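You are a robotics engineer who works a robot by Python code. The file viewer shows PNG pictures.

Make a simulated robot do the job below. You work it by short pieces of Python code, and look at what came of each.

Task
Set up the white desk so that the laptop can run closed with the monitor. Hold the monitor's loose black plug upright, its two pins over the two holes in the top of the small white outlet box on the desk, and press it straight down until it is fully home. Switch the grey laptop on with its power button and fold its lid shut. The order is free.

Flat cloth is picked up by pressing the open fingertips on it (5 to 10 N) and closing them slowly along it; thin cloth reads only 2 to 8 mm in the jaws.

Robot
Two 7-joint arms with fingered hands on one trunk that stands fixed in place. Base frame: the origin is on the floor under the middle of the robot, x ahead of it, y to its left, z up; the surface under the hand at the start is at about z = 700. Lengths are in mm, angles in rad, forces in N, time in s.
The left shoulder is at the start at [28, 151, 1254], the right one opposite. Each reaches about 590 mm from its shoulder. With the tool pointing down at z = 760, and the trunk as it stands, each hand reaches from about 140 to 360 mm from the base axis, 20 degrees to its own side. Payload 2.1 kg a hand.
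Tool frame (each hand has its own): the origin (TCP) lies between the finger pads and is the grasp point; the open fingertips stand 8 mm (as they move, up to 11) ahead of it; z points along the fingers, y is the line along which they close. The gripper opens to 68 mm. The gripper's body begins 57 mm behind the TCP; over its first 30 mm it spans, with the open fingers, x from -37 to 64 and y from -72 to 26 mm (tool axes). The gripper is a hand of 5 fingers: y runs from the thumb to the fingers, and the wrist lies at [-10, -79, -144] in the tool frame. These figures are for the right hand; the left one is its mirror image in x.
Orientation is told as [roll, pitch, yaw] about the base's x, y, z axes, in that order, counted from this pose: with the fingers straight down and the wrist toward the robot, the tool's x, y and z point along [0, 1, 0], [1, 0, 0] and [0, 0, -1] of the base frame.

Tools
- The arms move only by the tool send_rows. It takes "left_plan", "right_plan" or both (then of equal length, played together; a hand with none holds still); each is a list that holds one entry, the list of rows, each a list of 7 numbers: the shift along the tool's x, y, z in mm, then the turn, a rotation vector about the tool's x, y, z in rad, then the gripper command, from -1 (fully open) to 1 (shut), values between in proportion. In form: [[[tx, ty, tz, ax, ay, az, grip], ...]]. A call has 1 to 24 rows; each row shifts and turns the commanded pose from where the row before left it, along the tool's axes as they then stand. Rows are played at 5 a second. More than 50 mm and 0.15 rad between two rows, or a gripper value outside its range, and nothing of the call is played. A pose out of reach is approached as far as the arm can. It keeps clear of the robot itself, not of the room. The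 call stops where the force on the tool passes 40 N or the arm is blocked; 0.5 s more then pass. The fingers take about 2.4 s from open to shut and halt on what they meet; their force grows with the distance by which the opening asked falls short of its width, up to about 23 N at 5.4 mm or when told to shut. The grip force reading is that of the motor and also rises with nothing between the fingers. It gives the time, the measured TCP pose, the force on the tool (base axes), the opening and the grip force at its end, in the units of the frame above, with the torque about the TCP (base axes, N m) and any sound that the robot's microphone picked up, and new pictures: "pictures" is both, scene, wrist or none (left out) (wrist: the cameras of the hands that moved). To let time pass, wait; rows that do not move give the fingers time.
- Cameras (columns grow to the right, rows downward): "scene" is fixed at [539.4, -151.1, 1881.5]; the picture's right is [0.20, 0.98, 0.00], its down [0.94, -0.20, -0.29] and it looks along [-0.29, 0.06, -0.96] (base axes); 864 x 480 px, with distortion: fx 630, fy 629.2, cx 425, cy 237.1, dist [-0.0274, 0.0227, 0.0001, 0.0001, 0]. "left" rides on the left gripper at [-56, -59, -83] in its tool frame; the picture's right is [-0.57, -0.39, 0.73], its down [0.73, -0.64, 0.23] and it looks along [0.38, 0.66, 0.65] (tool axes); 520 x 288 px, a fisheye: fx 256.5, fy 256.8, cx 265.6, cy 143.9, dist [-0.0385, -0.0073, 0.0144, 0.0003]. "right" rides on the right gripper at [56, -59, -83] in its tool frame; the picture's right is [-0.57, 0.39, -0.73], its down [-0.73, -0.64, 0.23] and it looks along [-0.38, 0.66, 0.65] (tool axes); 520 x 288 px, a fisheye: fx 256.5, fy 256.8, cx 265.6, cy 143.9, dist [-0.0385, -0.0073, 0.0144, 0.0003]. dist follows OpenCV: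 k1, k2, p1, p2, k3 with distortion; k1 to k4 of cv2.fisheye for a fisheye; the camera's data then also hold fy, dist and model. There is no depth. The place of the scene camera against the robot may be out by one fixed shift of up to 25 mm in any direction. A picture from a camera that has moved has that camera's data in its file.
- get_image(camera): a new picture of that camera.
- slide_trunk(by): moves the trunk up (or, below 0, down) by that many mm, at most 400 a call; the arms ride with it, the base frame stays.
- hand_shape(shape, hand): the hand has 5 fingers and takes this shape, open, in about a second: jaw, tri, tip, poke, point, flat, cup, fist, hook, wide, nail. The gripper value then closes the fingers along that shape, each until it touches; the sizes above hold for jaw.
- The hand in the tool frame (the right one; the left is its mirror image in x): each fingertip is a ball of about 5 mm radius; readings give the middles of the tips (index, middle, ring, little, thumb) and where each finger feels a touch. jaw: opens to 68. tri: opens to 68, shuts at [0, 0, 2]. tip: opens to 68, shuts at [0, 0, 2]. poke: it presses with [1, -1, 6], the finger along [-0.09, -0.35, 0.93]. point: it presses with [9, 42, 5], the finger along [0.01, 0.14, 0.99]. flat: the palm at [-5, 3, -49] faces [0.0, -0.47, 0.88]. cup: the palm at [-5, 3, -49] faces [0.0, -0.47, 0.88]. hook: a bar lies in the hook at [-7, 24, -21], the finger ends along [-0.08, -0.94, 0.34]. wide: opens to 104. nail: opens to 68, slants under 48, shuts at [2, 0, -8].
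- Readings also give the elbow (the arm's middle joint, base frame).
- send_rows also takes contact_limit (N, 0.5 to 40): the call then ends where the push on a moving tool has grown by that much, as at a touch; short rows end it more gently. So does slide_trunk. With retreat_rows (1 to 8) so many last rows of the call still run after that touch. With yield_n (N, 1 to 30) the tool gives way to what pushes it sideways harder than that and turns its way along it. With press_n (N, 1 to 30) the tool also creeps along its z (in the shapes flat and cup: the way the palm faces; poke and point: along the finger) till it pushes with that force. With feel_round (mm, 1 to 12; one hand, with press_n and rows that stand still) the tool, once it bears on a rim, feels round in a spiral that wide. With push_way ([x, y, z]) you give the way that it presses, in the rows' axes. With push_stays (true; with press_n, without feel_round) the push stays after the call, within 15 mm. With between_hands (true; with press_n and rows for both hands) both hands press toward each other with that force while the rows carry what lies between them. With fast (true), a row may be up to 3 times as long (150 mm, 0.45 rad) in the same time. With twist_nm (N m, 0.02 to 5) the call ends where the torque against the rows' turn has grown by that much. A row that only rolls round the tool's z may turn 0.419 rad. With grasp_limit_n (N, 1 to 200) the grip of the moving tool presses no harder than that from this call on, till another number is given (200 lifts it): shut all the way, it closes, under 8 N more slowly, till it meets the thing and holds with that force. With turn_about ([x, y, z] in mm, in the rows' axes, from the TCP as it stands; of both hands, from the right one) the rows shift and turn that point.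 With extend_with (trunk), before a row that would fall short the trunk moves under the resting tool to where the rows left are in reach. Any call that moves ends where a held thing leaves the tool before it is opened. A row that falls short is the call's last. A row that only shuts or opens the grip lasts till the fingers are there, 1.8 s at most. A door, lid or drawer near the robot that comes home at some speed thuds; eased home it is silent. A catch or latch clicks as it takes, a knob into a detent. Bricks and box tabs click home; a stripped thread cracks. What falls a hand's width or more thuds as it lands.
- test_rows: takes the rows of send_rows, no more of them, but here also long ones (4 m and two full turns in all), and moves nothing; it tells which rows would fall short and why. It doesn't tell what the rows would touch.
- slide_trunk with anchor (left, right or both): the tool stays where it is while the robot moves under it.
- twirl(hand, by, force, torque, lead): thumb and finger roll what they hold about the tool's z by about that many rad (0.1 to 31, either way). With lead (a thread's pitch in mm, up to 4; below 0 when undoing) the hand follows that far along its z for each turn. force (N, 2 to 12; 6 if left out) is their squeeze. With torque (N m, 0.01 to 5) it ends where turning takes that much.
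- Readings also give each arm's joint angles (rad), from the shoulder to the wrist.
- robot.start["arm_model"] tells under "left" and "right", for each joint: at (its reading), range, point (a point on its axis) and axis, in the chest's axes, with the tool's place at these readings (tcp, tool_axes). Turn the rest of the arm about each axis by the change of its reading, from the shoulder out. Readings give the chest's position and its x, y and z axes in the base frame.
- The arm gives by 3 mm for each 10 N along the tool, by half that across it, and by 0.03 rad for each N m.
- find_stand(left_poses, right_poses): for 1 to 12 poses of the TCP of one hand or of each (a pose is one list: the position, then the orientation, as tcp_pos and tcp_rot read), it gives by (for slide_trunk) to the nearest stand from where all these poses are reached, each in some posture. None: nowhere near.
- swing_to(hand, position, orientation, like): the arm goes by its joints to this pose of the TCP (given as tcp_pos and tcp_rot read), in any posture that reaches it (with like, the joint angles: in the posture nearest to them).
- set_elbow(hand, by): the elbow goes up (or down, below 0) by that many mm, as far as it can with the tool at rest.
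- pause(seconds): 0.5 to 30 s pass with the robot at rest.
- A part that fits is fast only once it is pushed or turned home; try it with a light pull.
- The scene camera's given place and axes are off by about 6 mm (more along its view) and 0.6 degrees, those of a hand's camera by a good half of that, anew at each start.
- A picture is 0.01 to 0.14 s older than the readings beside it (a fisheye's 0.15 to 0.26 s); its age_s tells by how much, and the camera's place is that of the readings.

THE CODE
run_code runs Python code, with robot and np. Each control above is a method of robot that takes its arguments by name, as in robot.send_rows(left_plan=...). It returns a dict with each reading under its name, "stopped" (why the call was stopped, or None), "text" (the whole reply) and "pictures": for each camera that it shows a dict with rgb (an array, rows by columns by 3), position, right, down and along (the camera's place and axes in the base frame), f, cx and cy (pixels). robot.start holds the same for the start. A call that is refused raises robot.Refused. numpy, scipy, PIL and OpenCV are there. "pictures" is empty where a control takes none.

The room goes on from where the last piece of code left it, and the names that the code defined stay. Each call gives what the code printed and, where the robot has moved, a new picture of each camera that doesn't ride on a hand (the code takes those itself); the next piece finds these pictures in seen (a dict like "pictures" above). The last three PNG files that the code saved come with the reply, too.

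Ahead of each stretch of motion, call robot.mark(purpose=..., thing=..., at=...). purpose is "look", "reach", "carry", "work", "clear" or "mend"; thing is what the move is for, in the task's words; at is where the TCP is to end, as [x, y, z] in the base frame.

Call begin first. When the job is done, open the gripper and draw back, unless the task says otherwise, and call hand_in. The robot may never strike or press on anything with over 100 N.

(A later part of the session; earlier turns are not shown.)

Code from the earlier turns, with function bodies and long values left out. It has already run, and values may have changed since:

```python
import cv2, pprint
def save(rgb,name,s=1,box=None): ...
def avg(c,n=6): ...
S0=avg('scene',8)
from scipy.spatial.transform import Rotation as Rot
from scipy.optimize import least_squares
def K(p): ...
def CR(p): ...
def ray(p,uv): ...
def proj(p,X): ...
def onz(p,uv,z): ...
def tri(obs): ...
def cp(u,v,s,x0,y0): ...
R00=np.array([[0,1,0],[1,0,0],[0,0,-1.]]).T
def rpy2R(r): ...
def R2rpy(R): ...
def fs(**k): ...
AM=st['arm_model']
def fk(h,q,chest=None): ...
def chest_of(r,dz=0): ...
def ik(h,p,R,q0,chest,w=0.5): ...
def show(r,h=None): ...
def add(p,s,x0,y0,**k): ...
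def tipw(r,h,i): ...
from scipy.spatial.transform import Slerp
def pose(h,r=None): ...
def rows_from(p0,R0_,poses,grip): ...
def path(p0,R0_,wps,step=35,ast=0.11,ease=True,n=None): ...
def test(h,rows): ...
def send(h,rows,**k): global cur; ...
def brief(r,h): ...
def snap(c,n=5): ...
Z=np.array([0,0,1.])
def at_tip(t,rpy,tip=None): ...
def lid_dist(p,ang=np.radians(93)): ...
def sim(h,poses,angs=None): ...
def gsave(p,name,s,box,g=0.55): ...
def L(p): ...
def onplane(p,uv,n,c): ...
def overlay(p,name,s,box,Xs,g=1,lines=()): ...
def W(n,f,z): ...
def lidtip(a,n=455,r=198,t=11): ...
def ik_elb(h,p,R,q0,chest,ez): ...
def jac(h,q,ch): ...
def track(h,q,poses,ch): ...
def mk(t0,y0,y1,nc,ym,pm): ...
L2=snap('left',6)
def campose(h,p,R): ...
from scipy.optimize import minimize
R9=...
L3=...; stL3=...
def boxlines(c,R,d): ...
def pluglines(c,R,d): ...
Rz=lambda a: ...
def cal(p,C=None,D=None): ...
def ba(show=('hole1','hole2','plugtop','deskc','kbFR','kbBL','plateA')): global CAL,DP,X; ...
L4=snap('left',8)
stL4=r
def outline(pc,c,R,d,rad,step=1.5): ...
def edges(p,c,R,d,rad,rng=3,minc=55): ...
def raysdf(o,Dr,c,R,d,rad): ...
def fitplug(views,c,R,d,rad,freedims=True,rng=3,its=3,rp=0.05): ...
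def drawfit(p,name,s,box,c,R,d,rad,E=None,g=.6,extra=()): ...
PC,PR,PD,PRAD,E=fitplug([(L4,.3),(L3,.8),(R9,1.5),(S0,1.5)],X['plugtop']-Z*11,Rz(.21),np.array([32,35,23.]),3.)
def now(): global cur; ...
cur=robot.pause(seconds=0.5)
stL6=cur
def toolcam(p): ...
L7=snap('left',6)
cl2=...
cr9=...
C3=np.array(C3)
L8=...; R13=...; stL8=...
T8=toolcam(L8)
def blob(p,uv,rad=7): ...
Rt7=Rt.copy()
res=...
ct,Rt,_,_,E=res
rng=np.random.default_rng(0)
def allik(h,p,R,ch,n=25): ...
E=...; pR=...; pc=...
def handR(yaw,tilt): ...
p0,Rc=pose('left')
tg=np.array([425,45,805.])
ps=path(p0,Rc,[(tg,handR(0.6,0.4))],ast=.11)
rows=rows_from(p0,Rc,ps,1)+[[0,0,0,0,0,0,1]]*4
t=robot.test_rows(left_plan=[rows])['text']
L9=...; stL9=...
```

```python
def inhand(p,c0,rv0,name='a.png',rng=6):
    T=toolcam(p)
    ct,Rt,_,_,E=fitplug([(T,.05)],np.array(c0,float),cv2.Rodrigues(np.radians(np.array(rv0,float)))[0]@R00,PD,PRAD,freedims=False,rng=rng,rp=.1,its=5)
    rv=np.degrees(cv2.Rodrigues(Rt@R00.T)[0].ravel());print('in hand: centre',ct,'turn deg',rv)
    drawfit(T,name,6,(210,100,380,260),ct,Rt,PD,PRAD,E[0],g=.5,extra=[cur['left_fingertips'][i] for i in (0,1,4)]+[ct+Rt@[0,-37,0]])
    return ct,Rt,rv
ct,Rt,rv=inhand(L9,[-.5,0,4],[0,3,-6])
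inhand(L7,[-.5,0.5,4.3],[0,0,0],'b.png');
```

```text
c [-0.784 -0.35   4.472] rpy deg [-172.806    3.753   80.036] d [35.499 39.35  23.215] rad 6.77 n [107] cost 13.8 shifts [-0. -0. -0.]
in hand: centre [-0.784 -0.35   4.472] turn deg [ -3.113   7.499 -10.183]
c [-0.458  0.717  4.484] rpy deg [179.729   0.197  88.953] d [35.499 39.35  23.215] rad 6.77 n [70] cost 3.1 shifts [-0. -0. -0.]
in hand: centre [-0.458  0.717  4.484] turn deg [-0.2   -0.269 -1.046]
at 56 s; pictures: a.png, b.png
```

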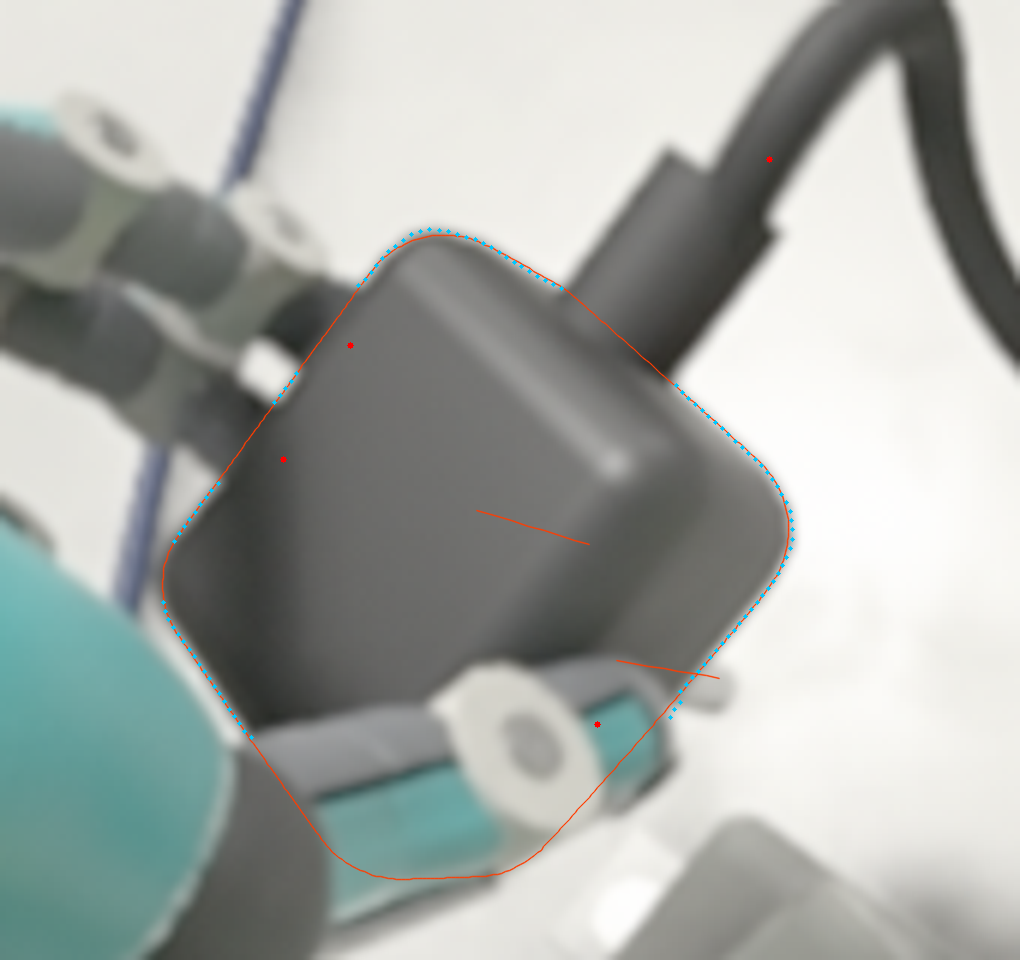

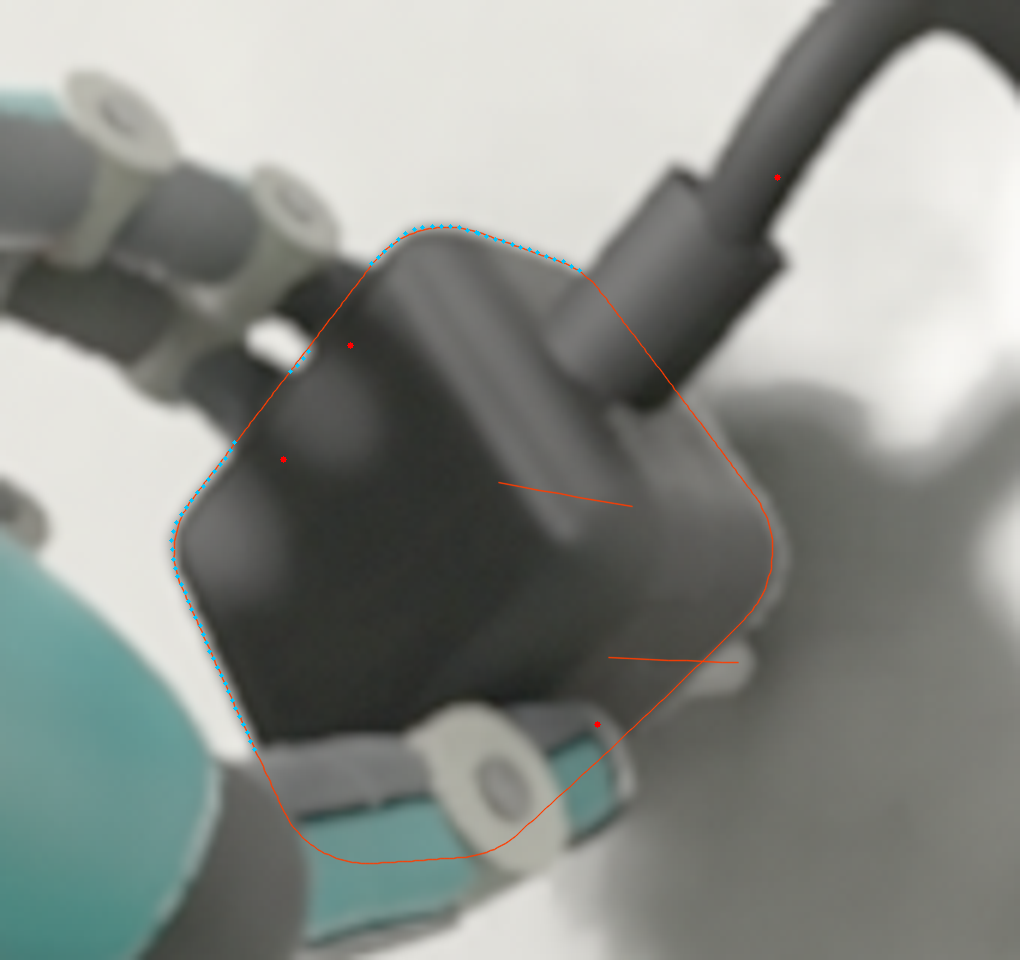

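```python
tr={'L4':(L4,np.array([cp(u,v,2,0,0) for u,v in [(735,308),(755,277),(772,256),(787,251),(802,262),(825,297),(850,330),(875,353),(897,359),(920,346),(960,300),(1000,245),(1025,205),(1040,160)]])),
 'L3':(L3,np.array([cp(u,v,3,0,0) for u,v in [(1064,528),(1085,495),(1108,477),(1128,486),(1160,522),(1190,553),(1210,562),(1235,548),(1270,508),(1310,450),(1338,392),(1352,320),(1350,250),(1338,180),(1320,120),(1290,80),(1240,42),(1190,10),(1150,0)]])),
 'R9':(R9,np.array([cp(u,v,8,20,0) for u,v in [(950,92),(985,96),(1002,120),(995,165),(960,210),(910,245),(870,262),(845,272),(880,272),(950,259),(1000,280),(1100,335),(1200,398),(1300,442),(1440,487)]]+[cp(u,v,2,0,0) for u,v in cr9[10:]])),
 'L2':(L2,np.array([cp(u,v,3,0,0) for u,v in cl2])),
 'S0':(S0,np.array([cp(u,v,12,560,330) for u,v in [(425,490),(350,523),(288,558),(250,515),(200,430),(150,362),(80,363),(0,385)]]+[cp(u,v,2,0,0) for u,v in [(1090,738),(1062,780),(1042,820),(1035,860),(1040,910),(1057,960)]]))}
def pdist(uv,poly):
    a=poly[:-1];d=np.diff(poly,axis=0);t=np.clip(((uv[:,None]-a)*d).sum(2)/(d*d).sum(1),0,1)
    return np.linalg.norm(uv[:,None]-(a+t[...,None]*d),axis=2).min(1)
E0=PC+PR@[0,-35,0]
init=np.array([[507,165,733],[497,160,720],[484,160,709],[474,154,711]]+C3[6:].tolist())
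def f(x):
    Y=np.r_[E0[None],x.reshape(-1,3)];res=[]
    for k,(p,poly) in tr.items():
        uv=proj(cal(p),Y);res+=list(pdist(poly[:-1] if k=='R9' else poly,uv))
        m={'L4':6,'L3':11,'S0':13}.get(k,len(Y));res+=list(pdist(uv[:m],poly))
    return np.r_[res,(x-init.ravel())/12]
s=least_squares(f,init.ravel(),max_nfev=30);CORD=np.r_[E0[None],s.x.reshape(-1,3)];print(CORD.round(),s.cost,np.linalg.norm(np.diff(CORD,axis=0),axis=1).sum())
ANC=tri([(cal(L2),cp(480,365,8,240,30)),(cal(R9),cp(625,365,8,220,10))]);print(ANC)
```

```text
[[504. 186. 735.]
 [504. 172. 745.]
 [509. 167. 732.]
 [483. 165. 706.]
 [474. 159. 710.]
 [473. 149. 716.]
 [478. 114. 729.]
 [486.  96. 728.]
 [510.  71. 719.]
 [537.  50. 714.]
 [563.  35. 712.]
 [594.  26. 709.]
 [638.  26. 707.]
 [665.  32. 706.]
 [684.  33. 710.]
 [722.  40. 708.]
 [758.  48. 708.]
 [802.  69. 705.]
 [830.  72. 713.]] 62.16117686809909 526.5481010483162
(array([869.431,  65.028, 722.767]), [array([ 0. , -0.3]), array([-0.3, -0. ])])
at 56 s; pictures: none, as the robot has not moved
```

```python
poly=np.r_[[[869,68,723]],CORD[:2:-1],[[500,161,724],[507,164,733],[506,174,735]],E0[None]]
s_=np.r_[0,np.cumsum(np.linalg.norm(np.diff(poly,axis=0),axis=1))];NS=26;t=np.linspace(0,s_[-1],NS+1)
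N0=np.stack([np.interp(t,s_,poly[:,i]) for i in range(3)],1);D0=np.diff(N0,axis=0);l=s_[-1]/NS;print(s_[-1],np.linalg.norm(D0,axis=1).sum())
def rod(x):
    Rs=Rot.from_rotvec(x.reshape(-1,3)).as_matrix();R=np.eye(3);Y=[N0[0]]
    for i in range(NS): R=R@Rs[i];Y.append(Y[-1]+R@D0[i])
    return np.array(Y),R
def solve(pc,pR,x0,EI=4000.):
    Rt_=pR@PR.T;e=pc+pR@[0,-35,0];kp=5.;kr=2e4
    def f(x):
        Y,R=rod(x)
        return np.r_[x*np.sqrt(EI/l),np.sqrt(kp)*(Y[-1]-e),np.sqrt(kr)*cv2.Rodrigues(R@Rt_.T)[0].ravel(),.3*np.minimum(Y[:,2]-704,0),np.sqrt(2*.0005*l*np.maximum(Y[:,2]-500,1))]
    s=least_squares(f,x0,max_nfev=40);Y,R=rod(s.x);F=kp*(Y[-1]-e);M=kr*cv2.Rodrigues(R@Rt_.T)[0].ravel()+np.cross(e-pc,F)
    return s.x,Y,F,M/1000
x=np.zeros(NS*3)
x8,Y8,F,M=solve(pc,pR,x);print('taut pose',F,M,'measured',stL8['left_mean force'],stL8['left_ft_torque'])
p0,Rc=pose('left');x9,Y9,F,M=solve(p0+Rc@ct,Rc@Rt,x);print('now',F,M)
overlay(R13,'a.png',4,(0,0,340,150),Y8,.6);overlay(L9,'b.png',2,(0,0,520,288),Y9,.6)
x=x9
for yaw,pos in [(60,[420,45,800]),(90,[400,40,795]),(115,[375,35,790]),(135,[353,28,775]),(135,[353,28,754])]:
    x,Y,F,M=solve(np.array(pos,float),Rz(np.radians(yaw)),x);print(yaw,F,M,'plug axes',Rz(np.radians(yaw)).T@M)
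print(Y[::-2].round());x135=x
x=x8
for pos in [[375,40,785],[353,28,775]]:
    x,Y,F,M=solve(np.array(pos,float),Rz(np.radians(-45)),x);print(-45,F,M)
```

```text
557.081818697841 548.4513332845395
taut pose [9.646 2.155 1.608] [ 0.015 -0.409  0.212] measured [2.32, 0.65, -0.57] [-0.01, -0.14, 0.09]
now [ 0.215  0.091 -0.253] [0.022 0.021 0.026]
60 [ 0.022  0.014 -0.188] [ 0.013  0.016 -0.002] plug axes [ 0.021 -0.003 -0.002]
90 [-0.184 -0.07  -0.121] [ 0.001  0.019 -0.032] plug axes [ 0.019 -0.001 -0.032]
115 [-0.24  -0.099 -0.098] [-0.006  0.017 -0.04 ] plug axes [ 0.018 -0.002 -0.04 ]
135 [-0.13  -0.104 -0.116] [-0.008  0.014 -0.04 ] plug axes [ 0.016 -0.004 -0.04 ]
135 [-0.233 -0.112 -0.088] [-0.006  0.011 -0.041] plug axes [ 0.012 -0.004 -0.041]
[[378.  53. 754.]
 [399.  54. 736.]
 [417.  32. 735.]
 [458.  24. 742.]
 [498.  23. 728.]
 [539.  21. 717.]
 [581.  20. 710.]
 [623.  27. 705.]
 [664.  38. 703.]
 [705.  45. 705.]
 [748.  53. 704.]
 [788.  67. 704.]
 [828.  74. 711.]
 [869.  68. 723.]]
-45 [76.826  9.592 -8.138] [ 0.345 -0.865  2.516]
-45 [177.027  25.517 -15.25 ] [ 0.703 -1.463  6.051]
at 56 s; pictures: a.png, b.png
```

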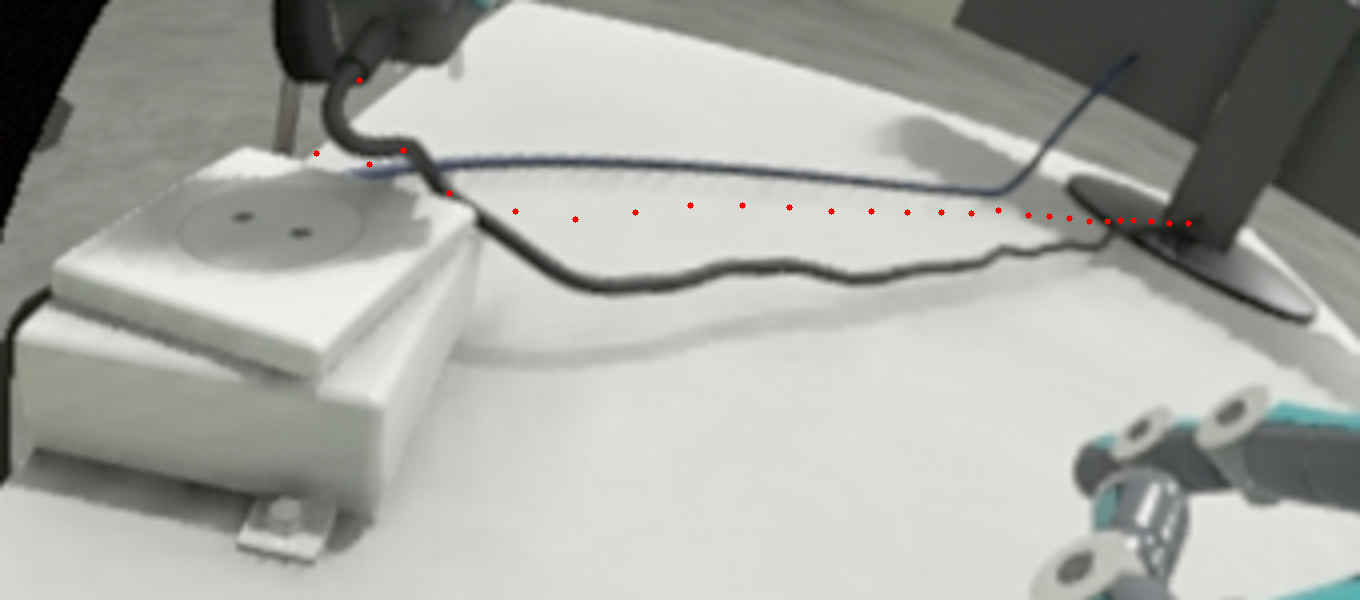

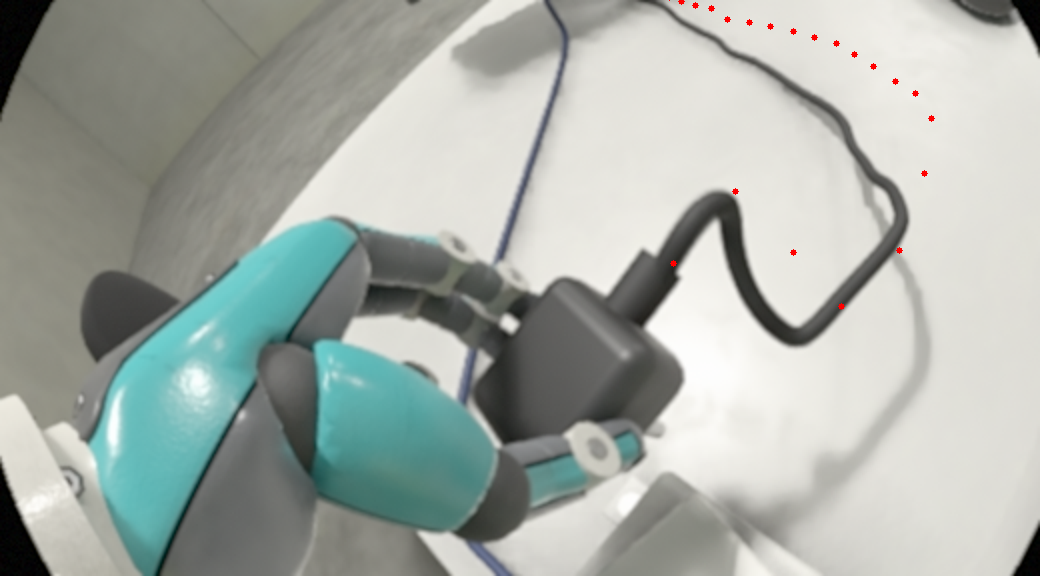

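```python
cz=np.array([1254.7,1055.4,964.0]);px=np.polyfit(cz,[11.9,28.9,42.3],2);pp_=np.polyfit(cz,[.0377,.1152,.1715],2)
def chest_at(z): return np.array([np.polyval(px,z),-1,z]),Rot.from_rotvec([0,np.polyval(pp_,z),0]).as_matrix()
offs=[]
for s in [stL3,stL4,stL6,stL8,stL9]:
    a,b,_=fk('left',s['left_joint angles'],chest_of(s));offs.append(b.T@(pose('left',s)[0]-a))
print(np.array(offs));OFF=np.mean(offs,0)
lo,hi=np.array(AM['left']['range']).T
def bestq(p,R,ch,q0):
    def con(x):
        a,b,_,_=jac('left',x[:7],ch);return np.r_[(a-p)/200,cv2.Rodrigues(b@R.T)[0].ravel()]
    s=minimize(lambda x:-x[7],np.r_[q0,0],constraints=[{'type':'eq','fun':con},{'type':'ineq','fun':lambda x:np.r_[x[:7]-lo-x[7],hi-x[:7]-x[7]]}],method='SLSQP')
    return s.x[7],s.x[:7],np.abs(con(s.x)).max()
for zc in [880,964,1010,1050]:
    for yaw,tilt in [(125,.1),(140,.1),(135,-.1)]:
        o=''
        for q0 in ([1.87,-.3,-2.4,.9,2.4,-1.7,3.],[1.84,-.08,-2.04,.98,-1.09,1.88,.19]):
            for z in (785,757):
                m,q,e=bestq(np.array([353,27.,z]),handR(np.radians(yaw),tilt),chest_at(zc),np.array(q0));o+=' %5.2f%s'%(m,'!' if e>.005 else ' ')
        print(zc,yaw,tilt,o,q.round(2))
```

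```text
[[-1.71   5.253  0.393]
 [-3.386  4.353  0.683]
 [-1.44   3.73   0.224]
 [ 0.474  5.295  2.703]
 [-3.418  1.872  4.412]]
880 125 0.1   0.01  -0.02   0.19   0.22  [ 2.33 -0.18 -2.27  1.23 -0.78  1.78  0.09]
880 140 0.1  -0.12  -0.14   0.14   0.19  [ 2.31 -0.21 -2.36  1.1  -0.6   1.81  0.21]
880 135 -0.1   0.01  -0.01   0.12   0.18  [ 2.29 -0.17 -2.39  1.05 -0.53  1.83 -0.02]
964 125 0.1  -0.06  -0.08   0.22   0.23  [ 1.88 -0.17 -2.17  1.05 -1.11  1.78  0.14]
964 140 0.1  -0.16  -0.18   0.19   0.20  [ 1.85 -0.2  -2.22  0.88 -0.96  1.8   0.25]
964 135 -0.1  -0.01  -0.02   0.20   0.21  [ 1.87 -0.19 -2.3   0.82 -0.82  1.79 -0.01]
1010 125 0.1  -0.08  -0.08   0.21   0.20  [ 1.61 -0.2  -2.07  0.83 -1.36  1.81  0.08]
1010 140 0.1  -0.17  -0.16   0.17   0.14  [ 1.55 -0.26 -2.05  0.57 -1.29  1.87  0.15]
1010 135 -0.1   0.01   0.05   0.17   0.13  [ 1.55 -0.27 -2.12  0.46 -1.15  1.87 -0.13]
1050 125 0.1  -0.05  -0.00   0.17   0.08  [ 1.27 -0.32 -1.57  0.42 -2.06  1.89 -0.14]
1050 140 0.1  -129307454707867.83! -873124449838.05! -61815046865119.41! -107052287423017.06! [ 1.34 -0.58 -4.26  0.23  0.73  1.73 -0.22]
1050 135 -0.1  -29115636902336.59! -150643643296786.22! -170270942559030.78! -235328497571671.88! [ 1.44 -0.38 -2.79  0.24 -0.59  1.75 -0.29]
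at 56 s; pictures: none, as the robot has not moved
```

```python
ch=chest_of(cur);qs=np.array(cur['left_joint angles'])
m,qe,_=bestq(np.array([385,45,805.]),handR(np.radians(100),.1),ch,np.array([1.84,-.08,-2.04,.98,-1.09,1.88,.19]));print(m,qe)
def feat(q):
    a,b,J,_=jac('left',q,ch);D=b@R00.T;tilt=np.arccos(np.clip(D[2,2],-1,1));yaw=np.arctan2(D[1,0]-D[0,1],D[0,0]+D[1,1])
    return a,tilt,yaw,J,b
def plan(ws,n=7):
    def f(x):
        Q=np.r_[qs[None],x.reshape(-1,7),qe[None]];res=list((np.diff(Q,axis=0)*[1,1,1,1,.7,.7,.7]).ravel())
        for i in range(len(Q)-1):
            for u in np.arange(1,n+1)/n:
                a,t,y,J,b=feat(Q[i]+(Q[i+1]-Q[i])*u)
                res+=list(np.minimum(a-[385 if y>.8 else 415,25,798],0)/8)+list(np.maximum(a-[465,115,840],0)/8)+[max(t-.42,0)*12,t*.5,min(y+.1,0)*8]
        return np.array(res)
    k=len(ws);s=least_squares(f,np.ravel(ws),bounds=(np.tile(lo+.15,k),np.tile(hi-.15,k)),max_nfev=60)
    return np.r_[qs[None],s.x.reshape(-1,7),qe[None]],s.cost
for ws in ([[2.2,.4,-2.2,1.7,0,0,.5]],[[2.1,.6,-2.1,1.7,.3,-.5,.9],[2.2,.3,-2.3,1.7,-.3,.5,.3]]):
    Q,c=plan(np.array(ws));print('cost',c);print(Q.round(2))
    for i in range(len(Q)-1):
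        for u in (.25,.5,.75,1):
            a,t,y,J,b=feat(Q[i]+(Q[i+1]-Q[i])*u);print(i,u,a.round(),'tilt %.0f yaw %.0f'%(np.degrees(t),np.degrees(y)),'elb',J[3].round(),'wr',J[5].round())
    if len(ws)==1: Q1=Q
```

```text
0.30041346011941833 [ 2.107 -0.101 -2.217  1.24  -1.216  1.707 -0.252]
cost 440.67437547932116
[[ 1.26  0.5  -1.13  1.94  0.5  -1.7   1.86]
 [ 2.04  0.77 -2.22  1.55  0.45  0.11  1.34]
 [ 2.11 -0.1  -2.22  1.24 -1.22  1.71 -0.25]]
0 0.25 [460.  27. 812.] tilt 26 yaw 13 elb [248. 250. 911.] wr [336.  67. 921.]
0 0.5 [480.  26. 818.] tilt 28 yaw -8 elb [247. 262. 942.] wr [356.  94. 911.]
0 0.75 [489.  46. 825.] tilt 29 yaw -26 elb [239. 276. 971.] wr [376. 138. 910.]
0 1 [483.  84. 836.] tilt 30 yaw -44 elb [225. 290. 997.] wr [388. 196. 919.]
1 0.25 [437.  11. 827.] tilt 36 yaw -102 elb [ 249.  250. 1008.] wr [401. 139. 932.]
1 0.5 [388.  -8. 797.] tilt 39 yaw -163 elb [ 264.  205. 1017.] wr [404.  79. 941.]
1 0.75 [370.  16. 780.] tilt 26 yaw 141 elb [ 269.  158. 1022.] wr [394.  17. 947.]
1 1 [385.  45. 805.] tilt 6 yaw 100 elb [ 264.  111. 1025.] wr [373. -43. 949.]
cost 324.26269949467843
[[ 1.26  0.5  -1.13  1.94  0.5  -1.7   1.86]
 [ 1.6   0.4  -1.43  1.98  0.54 -1.72  1.17]
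 [ 2.27  0.92 -2.42  2.01  1.03 -0.81  2.83]
 [ 2.11 -0.1  -2.22  1.24 -1.22  1.71 -0.25]]
0 0.25 [424.  38. 815.] tilt 17 yaw 23 elb [250. 232. 892.] wr [313.  46. 942.]
0 0.5 [420.  30. 823.] tilt 12 yaw 12 elb [257. 227. 906.] wr [307.  35. 949.]
0 0.75 [417.  25. 832.] tilt 14 yaw 1 elb [262. 221. 920.] wr [301.  25. 955.]
0 1 [415.  23. 840.] tilt 21 yaw -8 elb [267. 216. 935.] wr [294.  16. 959.]
1 0.25 [425.  45. 824.] tilt 14 yaw 4 elb [258. 242. 964.] wr [308.  46. 945.]
1 0.5 [430.  81. 809.] tilt 16 yaw 21 elb [242. 269. 989.] wr [319.  88. 937.]
1 0.75 [431. 125. 801.] tilt 30 yaw 44 elb [ 219.  294. 1008.] wr [325. 138. 932.]
1 1 [426. 168. 797.] tilt 47 yaw 74 elb [ 192.  317. 1019.] wr [321. 189. 928.]
2 0.25 [446.  42. 841.] tilt 31 yaw -19 elb [ 227.  274. 1032.] wr [355. 148. 937.]
2 0.5 [390. -19. 818.] tilt 24 yaw -105 elb [ 252.  223. 1036.] wr [377.  92. 945.]
2 0.75 [365.   2. 782.] tilt 30 yaw 168 elb [ 265.  168. 1034.] wr [384.  27. 948.]
2 1 [385.  45. 805.] tilt 6 yaw 100 elb [ 264.  111. 1025.] wr [373. -43. 949.]
at 56 s; pictures: none, as the robot has not moved
```

```python
for u,v in [(175,603),(352,175),(790,360),(615,793)]: print(L(onz(cal(S0),cp(u,v,9,435,255),731)))
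x=x9
for yaw in (40,55):
    x,Y,F,M=solve(np.array([462,12,733.8]),Rz(np.radians(yaw)),x);print(yaw,F,Rz(np.radians(yaw)).T@M)
x0_,Y,F,M=solve(PC,PR,np.zeros(NS*3));print('start',F,PR.T@M)
pr,Rr=pose('right')
wps=[(np.array([455,-10,800.]),rpy2R([0,0,.85])),(np.array([462,12,737.]),rpy2R([0,0,.87])),(np.array([440,15,795.]),rpy2R([0,0,1.1])),(np.array([353,27,795.]),rpy2R([0,0,2.5])),(np.array([353,27,752.]),rpy2R([0,0,2.5]))]
ps=path(pr,Rr,wps,n=24,ease=False)
test('right',rows_from(pr,Rr,ps,-1))
for q,e,J in track('right',cur['right_joint angles'],ps,chest_of(cur))[1::2]: print(q.round(2),round(e,1),J[3].round(),J[5].round())
```

```text
[321.165 177.138 731.   ]
[223.946 176.841 731.   ]
[224.843 274.422 731.   ]
[321.954 273.324 731.   ]
40 [-0.017  0.048 -0.096] [ 0.008 -0.004  0.005]
55 [-0.165 -0.028 -0.09 ] [ 0.008 -0.001 -0.019]
start [-0.001 -0.    -0.107] [ 0.008 -0.003 -0.   ]
right hand would fall short: row 5, 6, 7, 8, 24 (row 5: joint 2, 7 at its end (1 is at the shoulder); short by 21.0 mm and 0.105 rad; the last pose is in reach with the trunk moved by -200.0 mm; with extend_with the robot looks for a place from which the rows are in reach)
right fingertips at the last pose, as now bent (base frame): [[314.0, 45.0, 753.0], [361.0, 30.0, 792.0], [368.0, 36.0, 795.0], [374.0, 43.0, 798.0], [330.0, 29.0, 771.0]]
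[-0.76  2.54  0.24  1.77  1.19  0.38  1.13] 0.0 [ 219. -268. 1051.] [ 349. -220.  902.]
[-0.91  2.57  0.64  1.66 -0.38  0.17  2.57] 9.8 [ 235. -255. 1035.] [ 375. -159.  924.]
[-1.15  2.57  1.26  1.44 -1.25  0.64  3.  ] 41.3 [ 250. -248. 1001.] [ 403. -120.  963.]
[-1.15  2.57  0.92  1.6  -1.19  0.29  3.  ] 68.4 [ 249. -251.  995.] [ 380. -126.  902.]
[-1.15  2.57  1.12  1.66 -1.37  0.5   3.  ] 46.0 [ 250. -249.  999.] [ 374. -100.  939.]
[-1.15  2.57  1.13  1.65 -1.12  0.56  2.7 ] 38.3 [ 250. -248. 1000.] [375. -99. 943.]
[-1.15  2.57  1.14  1.66 -0.94  0.63  2.39] 38.1 [ 250. -248. 1000.] [374. -98. 944.]
[-1.15  2.57  1.15  1.67 -0.83  0.72  2.13] 40.8 [ 250. -248. 1000.] [373. -96. 945.]
[-1.15  2.57  1.16  1.68 -0.76  0.82  1.92] 46.3 [ 250. -248. 1000.] [370. -94. 947.]
[-1.15  2.57  1.17  1.7  -0.73  0.92  1.74] 54.8 [ 250. -248. 1001.] [368. -91. 949.]
[-1.15  2.57  1.19  1.7  -0.72  1.02  1.56] 66.1 [ 250. -248. 1001.] [367. -89. 952.]
[-1.15  2.57  1.06  1.75 -0.72  0.92  1.41] 81.8 [ 250. -249.  998.] [359. -95. 923.]
at 56 s; pictures: scene
```

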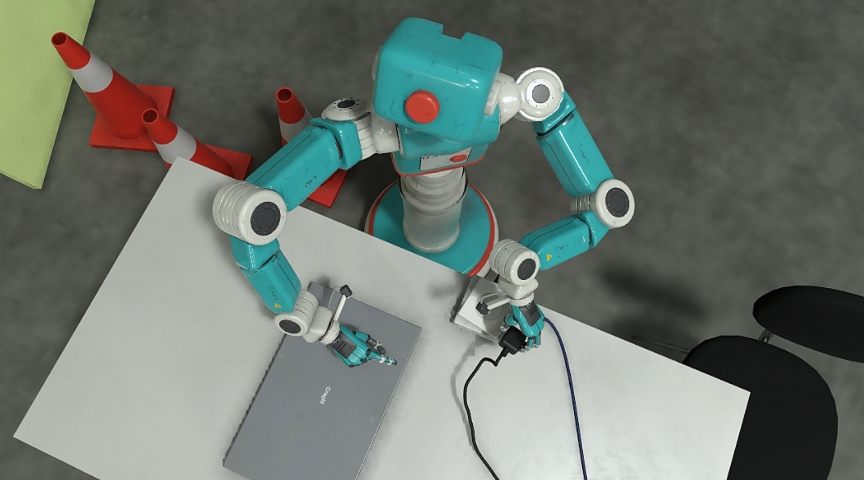

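```python
def bestq(h,p,R,ch,q0):
    def con(x):
        a,b,_,_=jac(h,x[:7],ch);return np.r_[(a-p)/200,cv2.Rodrigues(b@R.T)[0].ravel()]
    q0,_=ik(h,p,R,np.array(q0,float),ch)
    s=minimize(lambda x:-x[7],np.r_[q0,0],constraints=[{'type':'eq','fun':con},{'type':'ineq','fun':lambda x:np.r_[x[:7]-lo-x[7],hi-x[:7]-x[7]]}],method='SLSQP')
    return s.x[7],s.x[:7],np.abs(con(s.x)).max()
q=[1.3,.2,-1.2,1.2,1.2,-1.3,.2]
for pos,yaw in [([462,12,737],45),([440,15,795],65),([400,20,795],100),([353,27,790],125),([353,27,790],135),([353,27,757],135),([353,27,780],150),([353,27,757],150)]:
    m,q,e=bestq('right',np.array(pos,float),rpy2R([0,0,np.radians(yaw)]),ch,q);J=jac('right',q,ch)[2]
    print(pos,yaw,'%.2f'%m,q.round(2),'%.3f'%e,J[3].round(),J[5].round())
fs(right_poses=[[462,12,737,0,0,.8],[353,27,790,0,0,2.356],[353,27,757,0,0,2.356]])
```

```text
[462, 12, 737] 45 0.00 [ 1.3   0.26 -1.18  1.18  1.06 -1.    0.04] 0.030 [ 258. -183.  879.] [413. -51. 881.]
[440, 15, 795] 65 0.00 [ 1.4   0.3  -1.09  1.26  1.33 -1.19 -0.32] 0.025 [ 265. -192.  901.] [416. -61. 939.]
[400, 20, 795] 100 0.00 [ 1.39  0.24 -1.03  1.17  1.59 -1.44 -0.94] 0.029 [ 266. -179.  900.] [424. -56. 939.]
[353, 27, 790] 125 0.00 [ 1.36  0.21 -1.06  1.26  1.69 -1.62 -1.19] 0.031 [ 265. -172.  893.] [407. -32. 934.]
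[353, 27, 790] 135 0.00 [ 1.4   0.14 -1.08  1.14  1.72 -1.71 -1.38] 0.030 [ 268. -157.  900.] [416. -22. 934.]
[353, 27, 757] 135 0.00 [ 1.33  0.13 -1.11  1.09  1.68 -1.66 -1.45] 0.030 [ 264. -156.  886.] [416. -22. 901.]
[353, 27, 780] 150 0.00 [ 1.44  0.03 -1.13  0.93  1.71 -1.84 -1.69] 0.026 [ 270. -132.  907.] [427.  -4. 924.]
[353, 27, 757] 150 0.00 [ 1.39  0.02 -1.15  0.89  1.68 -1.8  -1.74] 0.026 [ 267. -130.  898.] [427.  -4. 901.]
by: -200.0
at 56 s; pictures: scene
```

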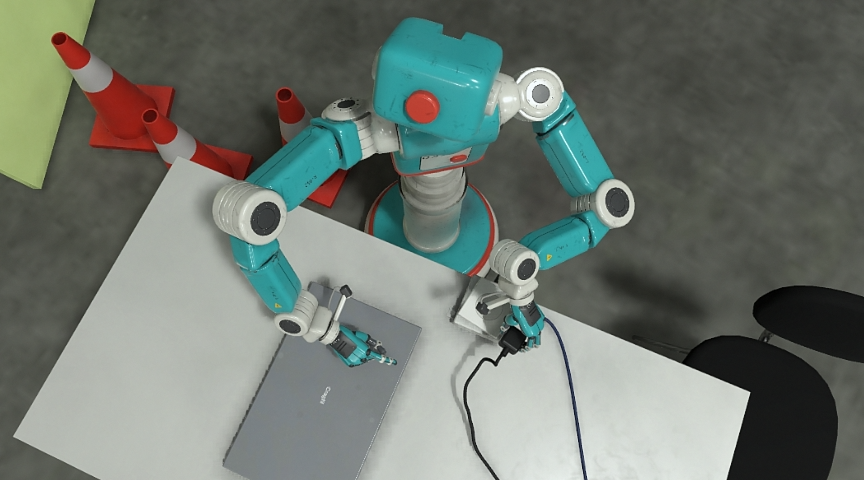

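```python
Rp_=Rz(np.radians(44));Rh=Rp_@Rt.T;SET=np.array([463,13,732.5]);tg=SET+Z*9-Rh@ct
print(tg,R2rpy(Rh))
robot.mark(purpose='mend',thing="the monitor's black plug",at=[float(v) for v in tg-Z*9])
p0,Rc=pose('left')
ps=path(p0,Rc,[(tg+[-4,3,38],Rh),(tg,Rh)],step=14,ast=.08)
rows=rows_from(p0,Rc,ps,1)+[[0,0,0,0,0,0,1]]*3
t=robot.test_rows(left_plan=[rows])['text'];print(len(rows),t)
if t.startswith('every'):
    r=send('left',rows);brief(r,'left')
    L10=snap('left',6);stL10=r;R15=snap('right',6)
    ct,Rt,rv=inhand(L10,ct,rv);p0,Rc=pose('left');print(p0+Rc@ct,np.degrees(Rot.from_matrix(Rc@Rt).as_euler('xyz')))
    drawfit(R15,'r.png',6,(40,0,290,130),p0+Rc@ct,Rc@Rt,PD,PRAD);gsave(L10,'l.png',2,(0,0,520,288),.7)
```

```text
[462.679  14.443 745.807] [-0.135  0.042  0.587]
11 every row is in reach
left fingertips at the last pose, as now bent (base frame): [[482.0, 24.0, 742.0], [474.0, 35.0, 741.0], [449.0, 34.0, 786.0], [444.0, 40.0, 789.0], [447.0, 4.0, 745.0]]
stopped None t 58.9
   left_tcp_pos [460.4, 16.9, 744.5]
   left_tcp_rot [-0.136, 0.044, 0.589]
   left_force [-0.1, 0.2, -0.9]
   left_mean force [-0.08, -0.2, -0.59]
   left_ft_torque [-0.01, 0.03, -0.04]
   left_finger_gap 23.4
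   left_gripper_force 23.3
   left_shape tri
   left_fingertips [[-4.8, 20.7, 2.9], [5.7, 20.7, 3.9], [16.0, -2.7, -43.1], [23.7, -4.2, -47.0], [-1.5, -19.2, 1.7]]
   left_touch [[-4.4, 18.6, 3.9], [5.8, 18.2, 3.6], None, None, [-1.0, -16.4, 2.3]]
   left_joint angles [1.314, 0.18, -1.248, 1.333, 0.494, -1.599, 1.648]
   left_elbow [260.7, 166.1, 879.0]
   left joints allow a turn about the tool's z of [2.094, -0.698]
   chest position [42.4, -1.0, 963.9]
c [-0.272 -0.13   4.244] rpy deg [-175.144   -1.151   83.049] d [35.499 39.35  23.215] rad 6.77 n [86] cost 4.2 shifts [-0. -0. -0.]
in hand: centre [-0.272 -0.13   4.244] turn deg [ 1.444  4.78  -6.898]
[460.609  16.023 740.342] [-2.587  4.585 40.497]
at 59 s; pictures: scene, a.png, r.png, l.png
```

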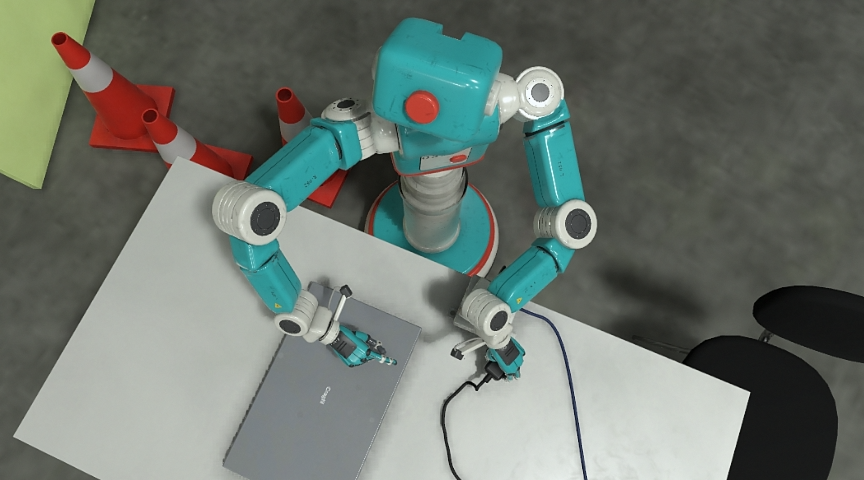

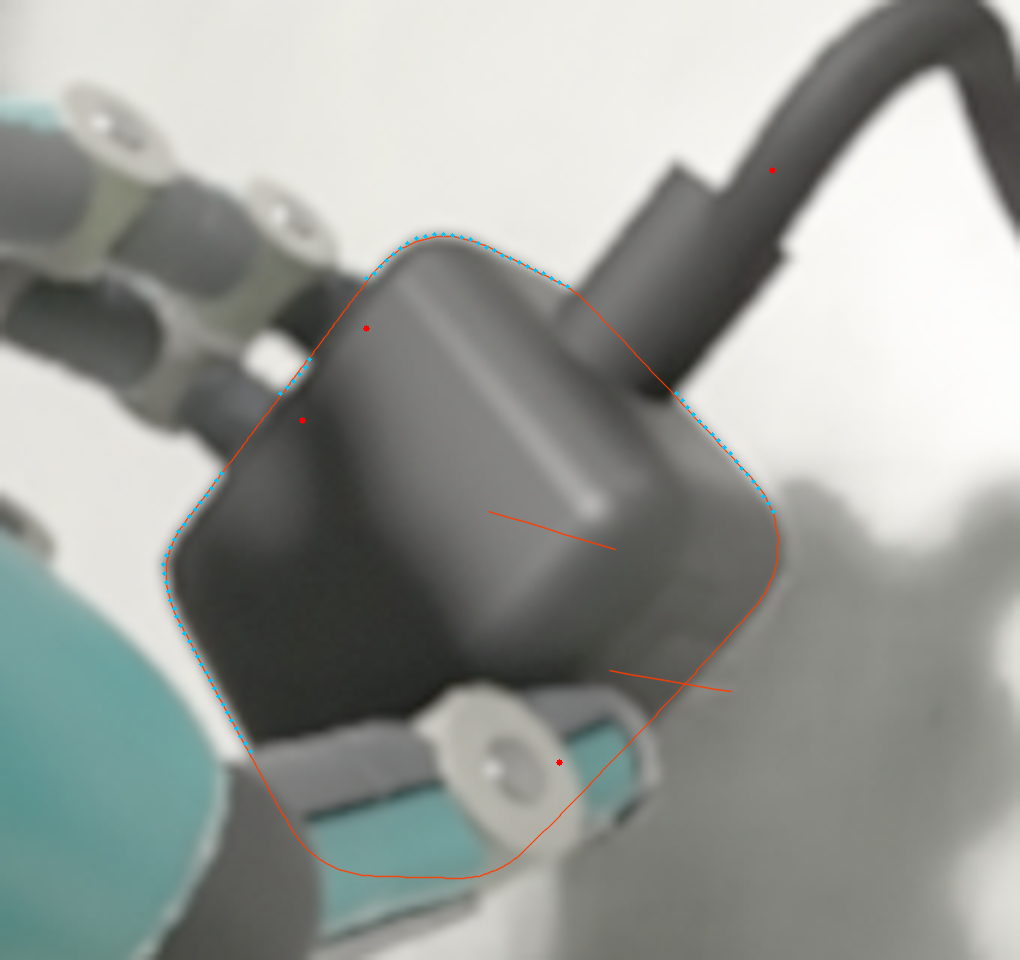

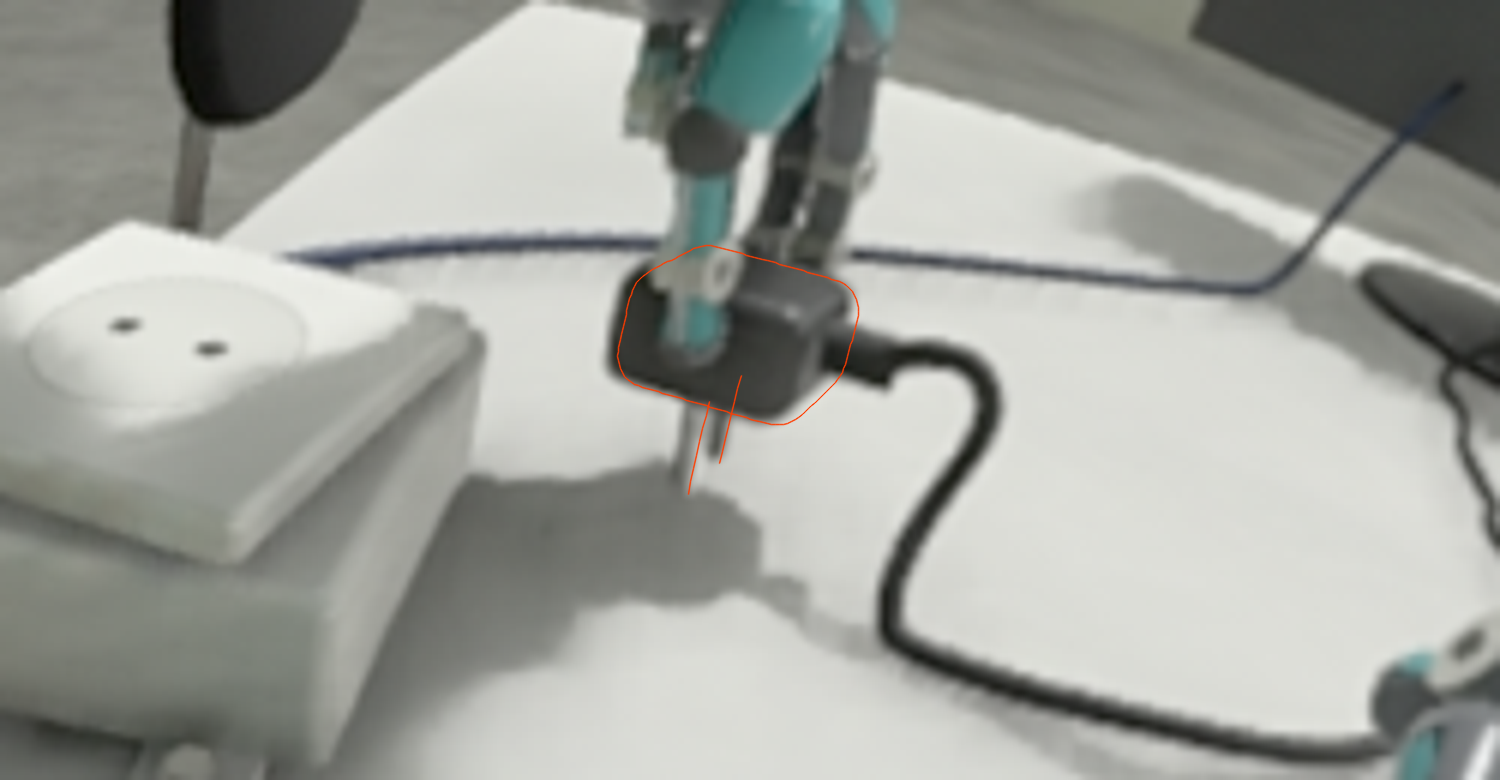

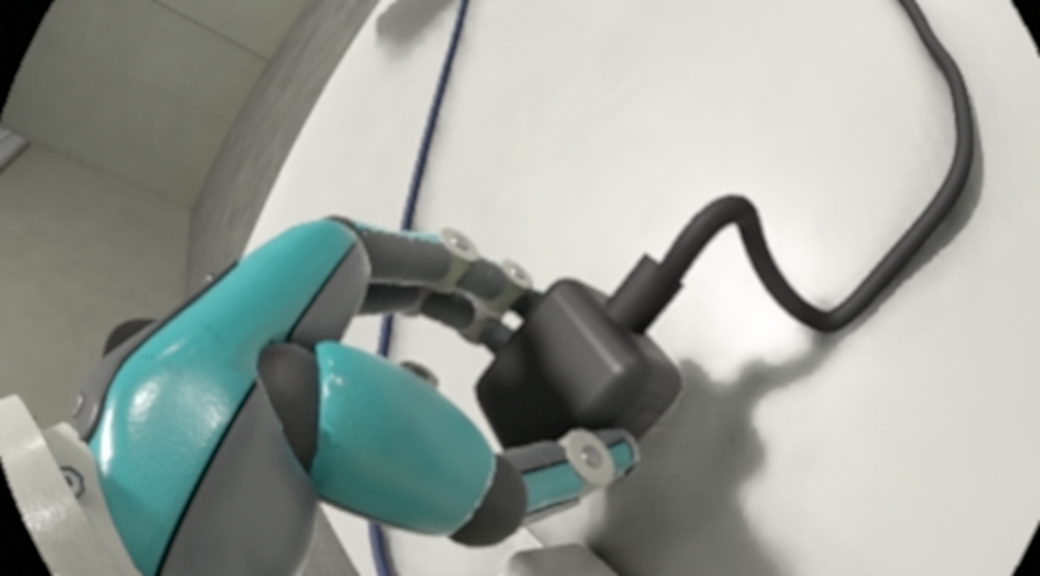

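```python
p0,Rc=pose('left');pcw=p0+Rc@ct
Rh=Rz(np.radians(42))@Rot.from_euler('xy',[0,.8],degrees=True).as_matrix()@Rt.T
sl=Slerp([0,1],Rot.from_matrix([Rc,Rh]))
ps=[(pcw-Z*d-sl(u).as_matrix()@ct,sl(u).as_matrix()) for d,u in [(1.5,.4),(3,.8),(4.5,1)]+[(d,1) for d in np.arange(5.5,13,1)]]
r=send('left',rows_from(p0,Rc,ps,1),contact_limit=2.0);brief(r,'left')
L11=snap('left',4);R16=snap('right',4)
ct,Rt,rv=inhand(L11,ct,rv);p0,Rc=pose('left');print(p0+Rc@ct,np.degrees(Rot.from_matrix(Rc@Rt).as_euler('xyz')))
drawfit(R16,'r.png',6,(40,0,290,130),p0+Rc@ct,Rc@Rt,PD,PRAD)
```

```text
stopped stopped in row 11 (left hand): the force on the tool changed by as much as was asked; the commanded pose now lies on the row's line, as far along as the tool got t 61.6
   left_tcp_pos [461.4, 16.1, 736.1]
   left_tcp_rot [-0.085, -0.017, 0.614]
   left_force [-0.5, 0.7, 0.8]
   left_ft_torque [-0.02, -0.02, -0.01]
   left_finger_gap 23.8
   left_gripper_force 23.2
   left_shape tri
   left_fingertips [[-4.8, 20.7, 2.9], [7.7, 20.6, 2.7], [16.0, -2.7, -43.1], [23.7, -4.2, -47.0], [1.7, -20.0, 1.5]]
   left_touch [[-5.2, 18.6, 3.3], [6.6, 19.3, 3.3], None, None, [1.2, -17.2, 1.9]]
   left_joint angles [1.314, 0.127, -1.293, 1.265, 0.433, -1.62, 1.667]
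   left_elbow [257.6, 155.5, 875.8]
   left joints allow a turn about the tool's z of [2.094, -0.524]
   chest position [42.2, -0.9, 964.0]
   stopped in row 11 (left hand) the force on the tool changed by as much as was asked; the commanded pose now lies on the row's line, as far along as the tool got
c [0.477 0.018 3.861] rpy deg [175.754  -0.926  89.095] d [35.499 39.35  23.215] rad 6.77 n [81] cost 5.4 shifts [0. 0. 0.]
in hand: centre [0.477 0.018 3.861] turn deg [ 0.892 -4.253 -0.939]
[461.384  16.269 732.213] [-9.13   0.026 36.003]
at 62 s; pictures: scene, a.png, r.png
```

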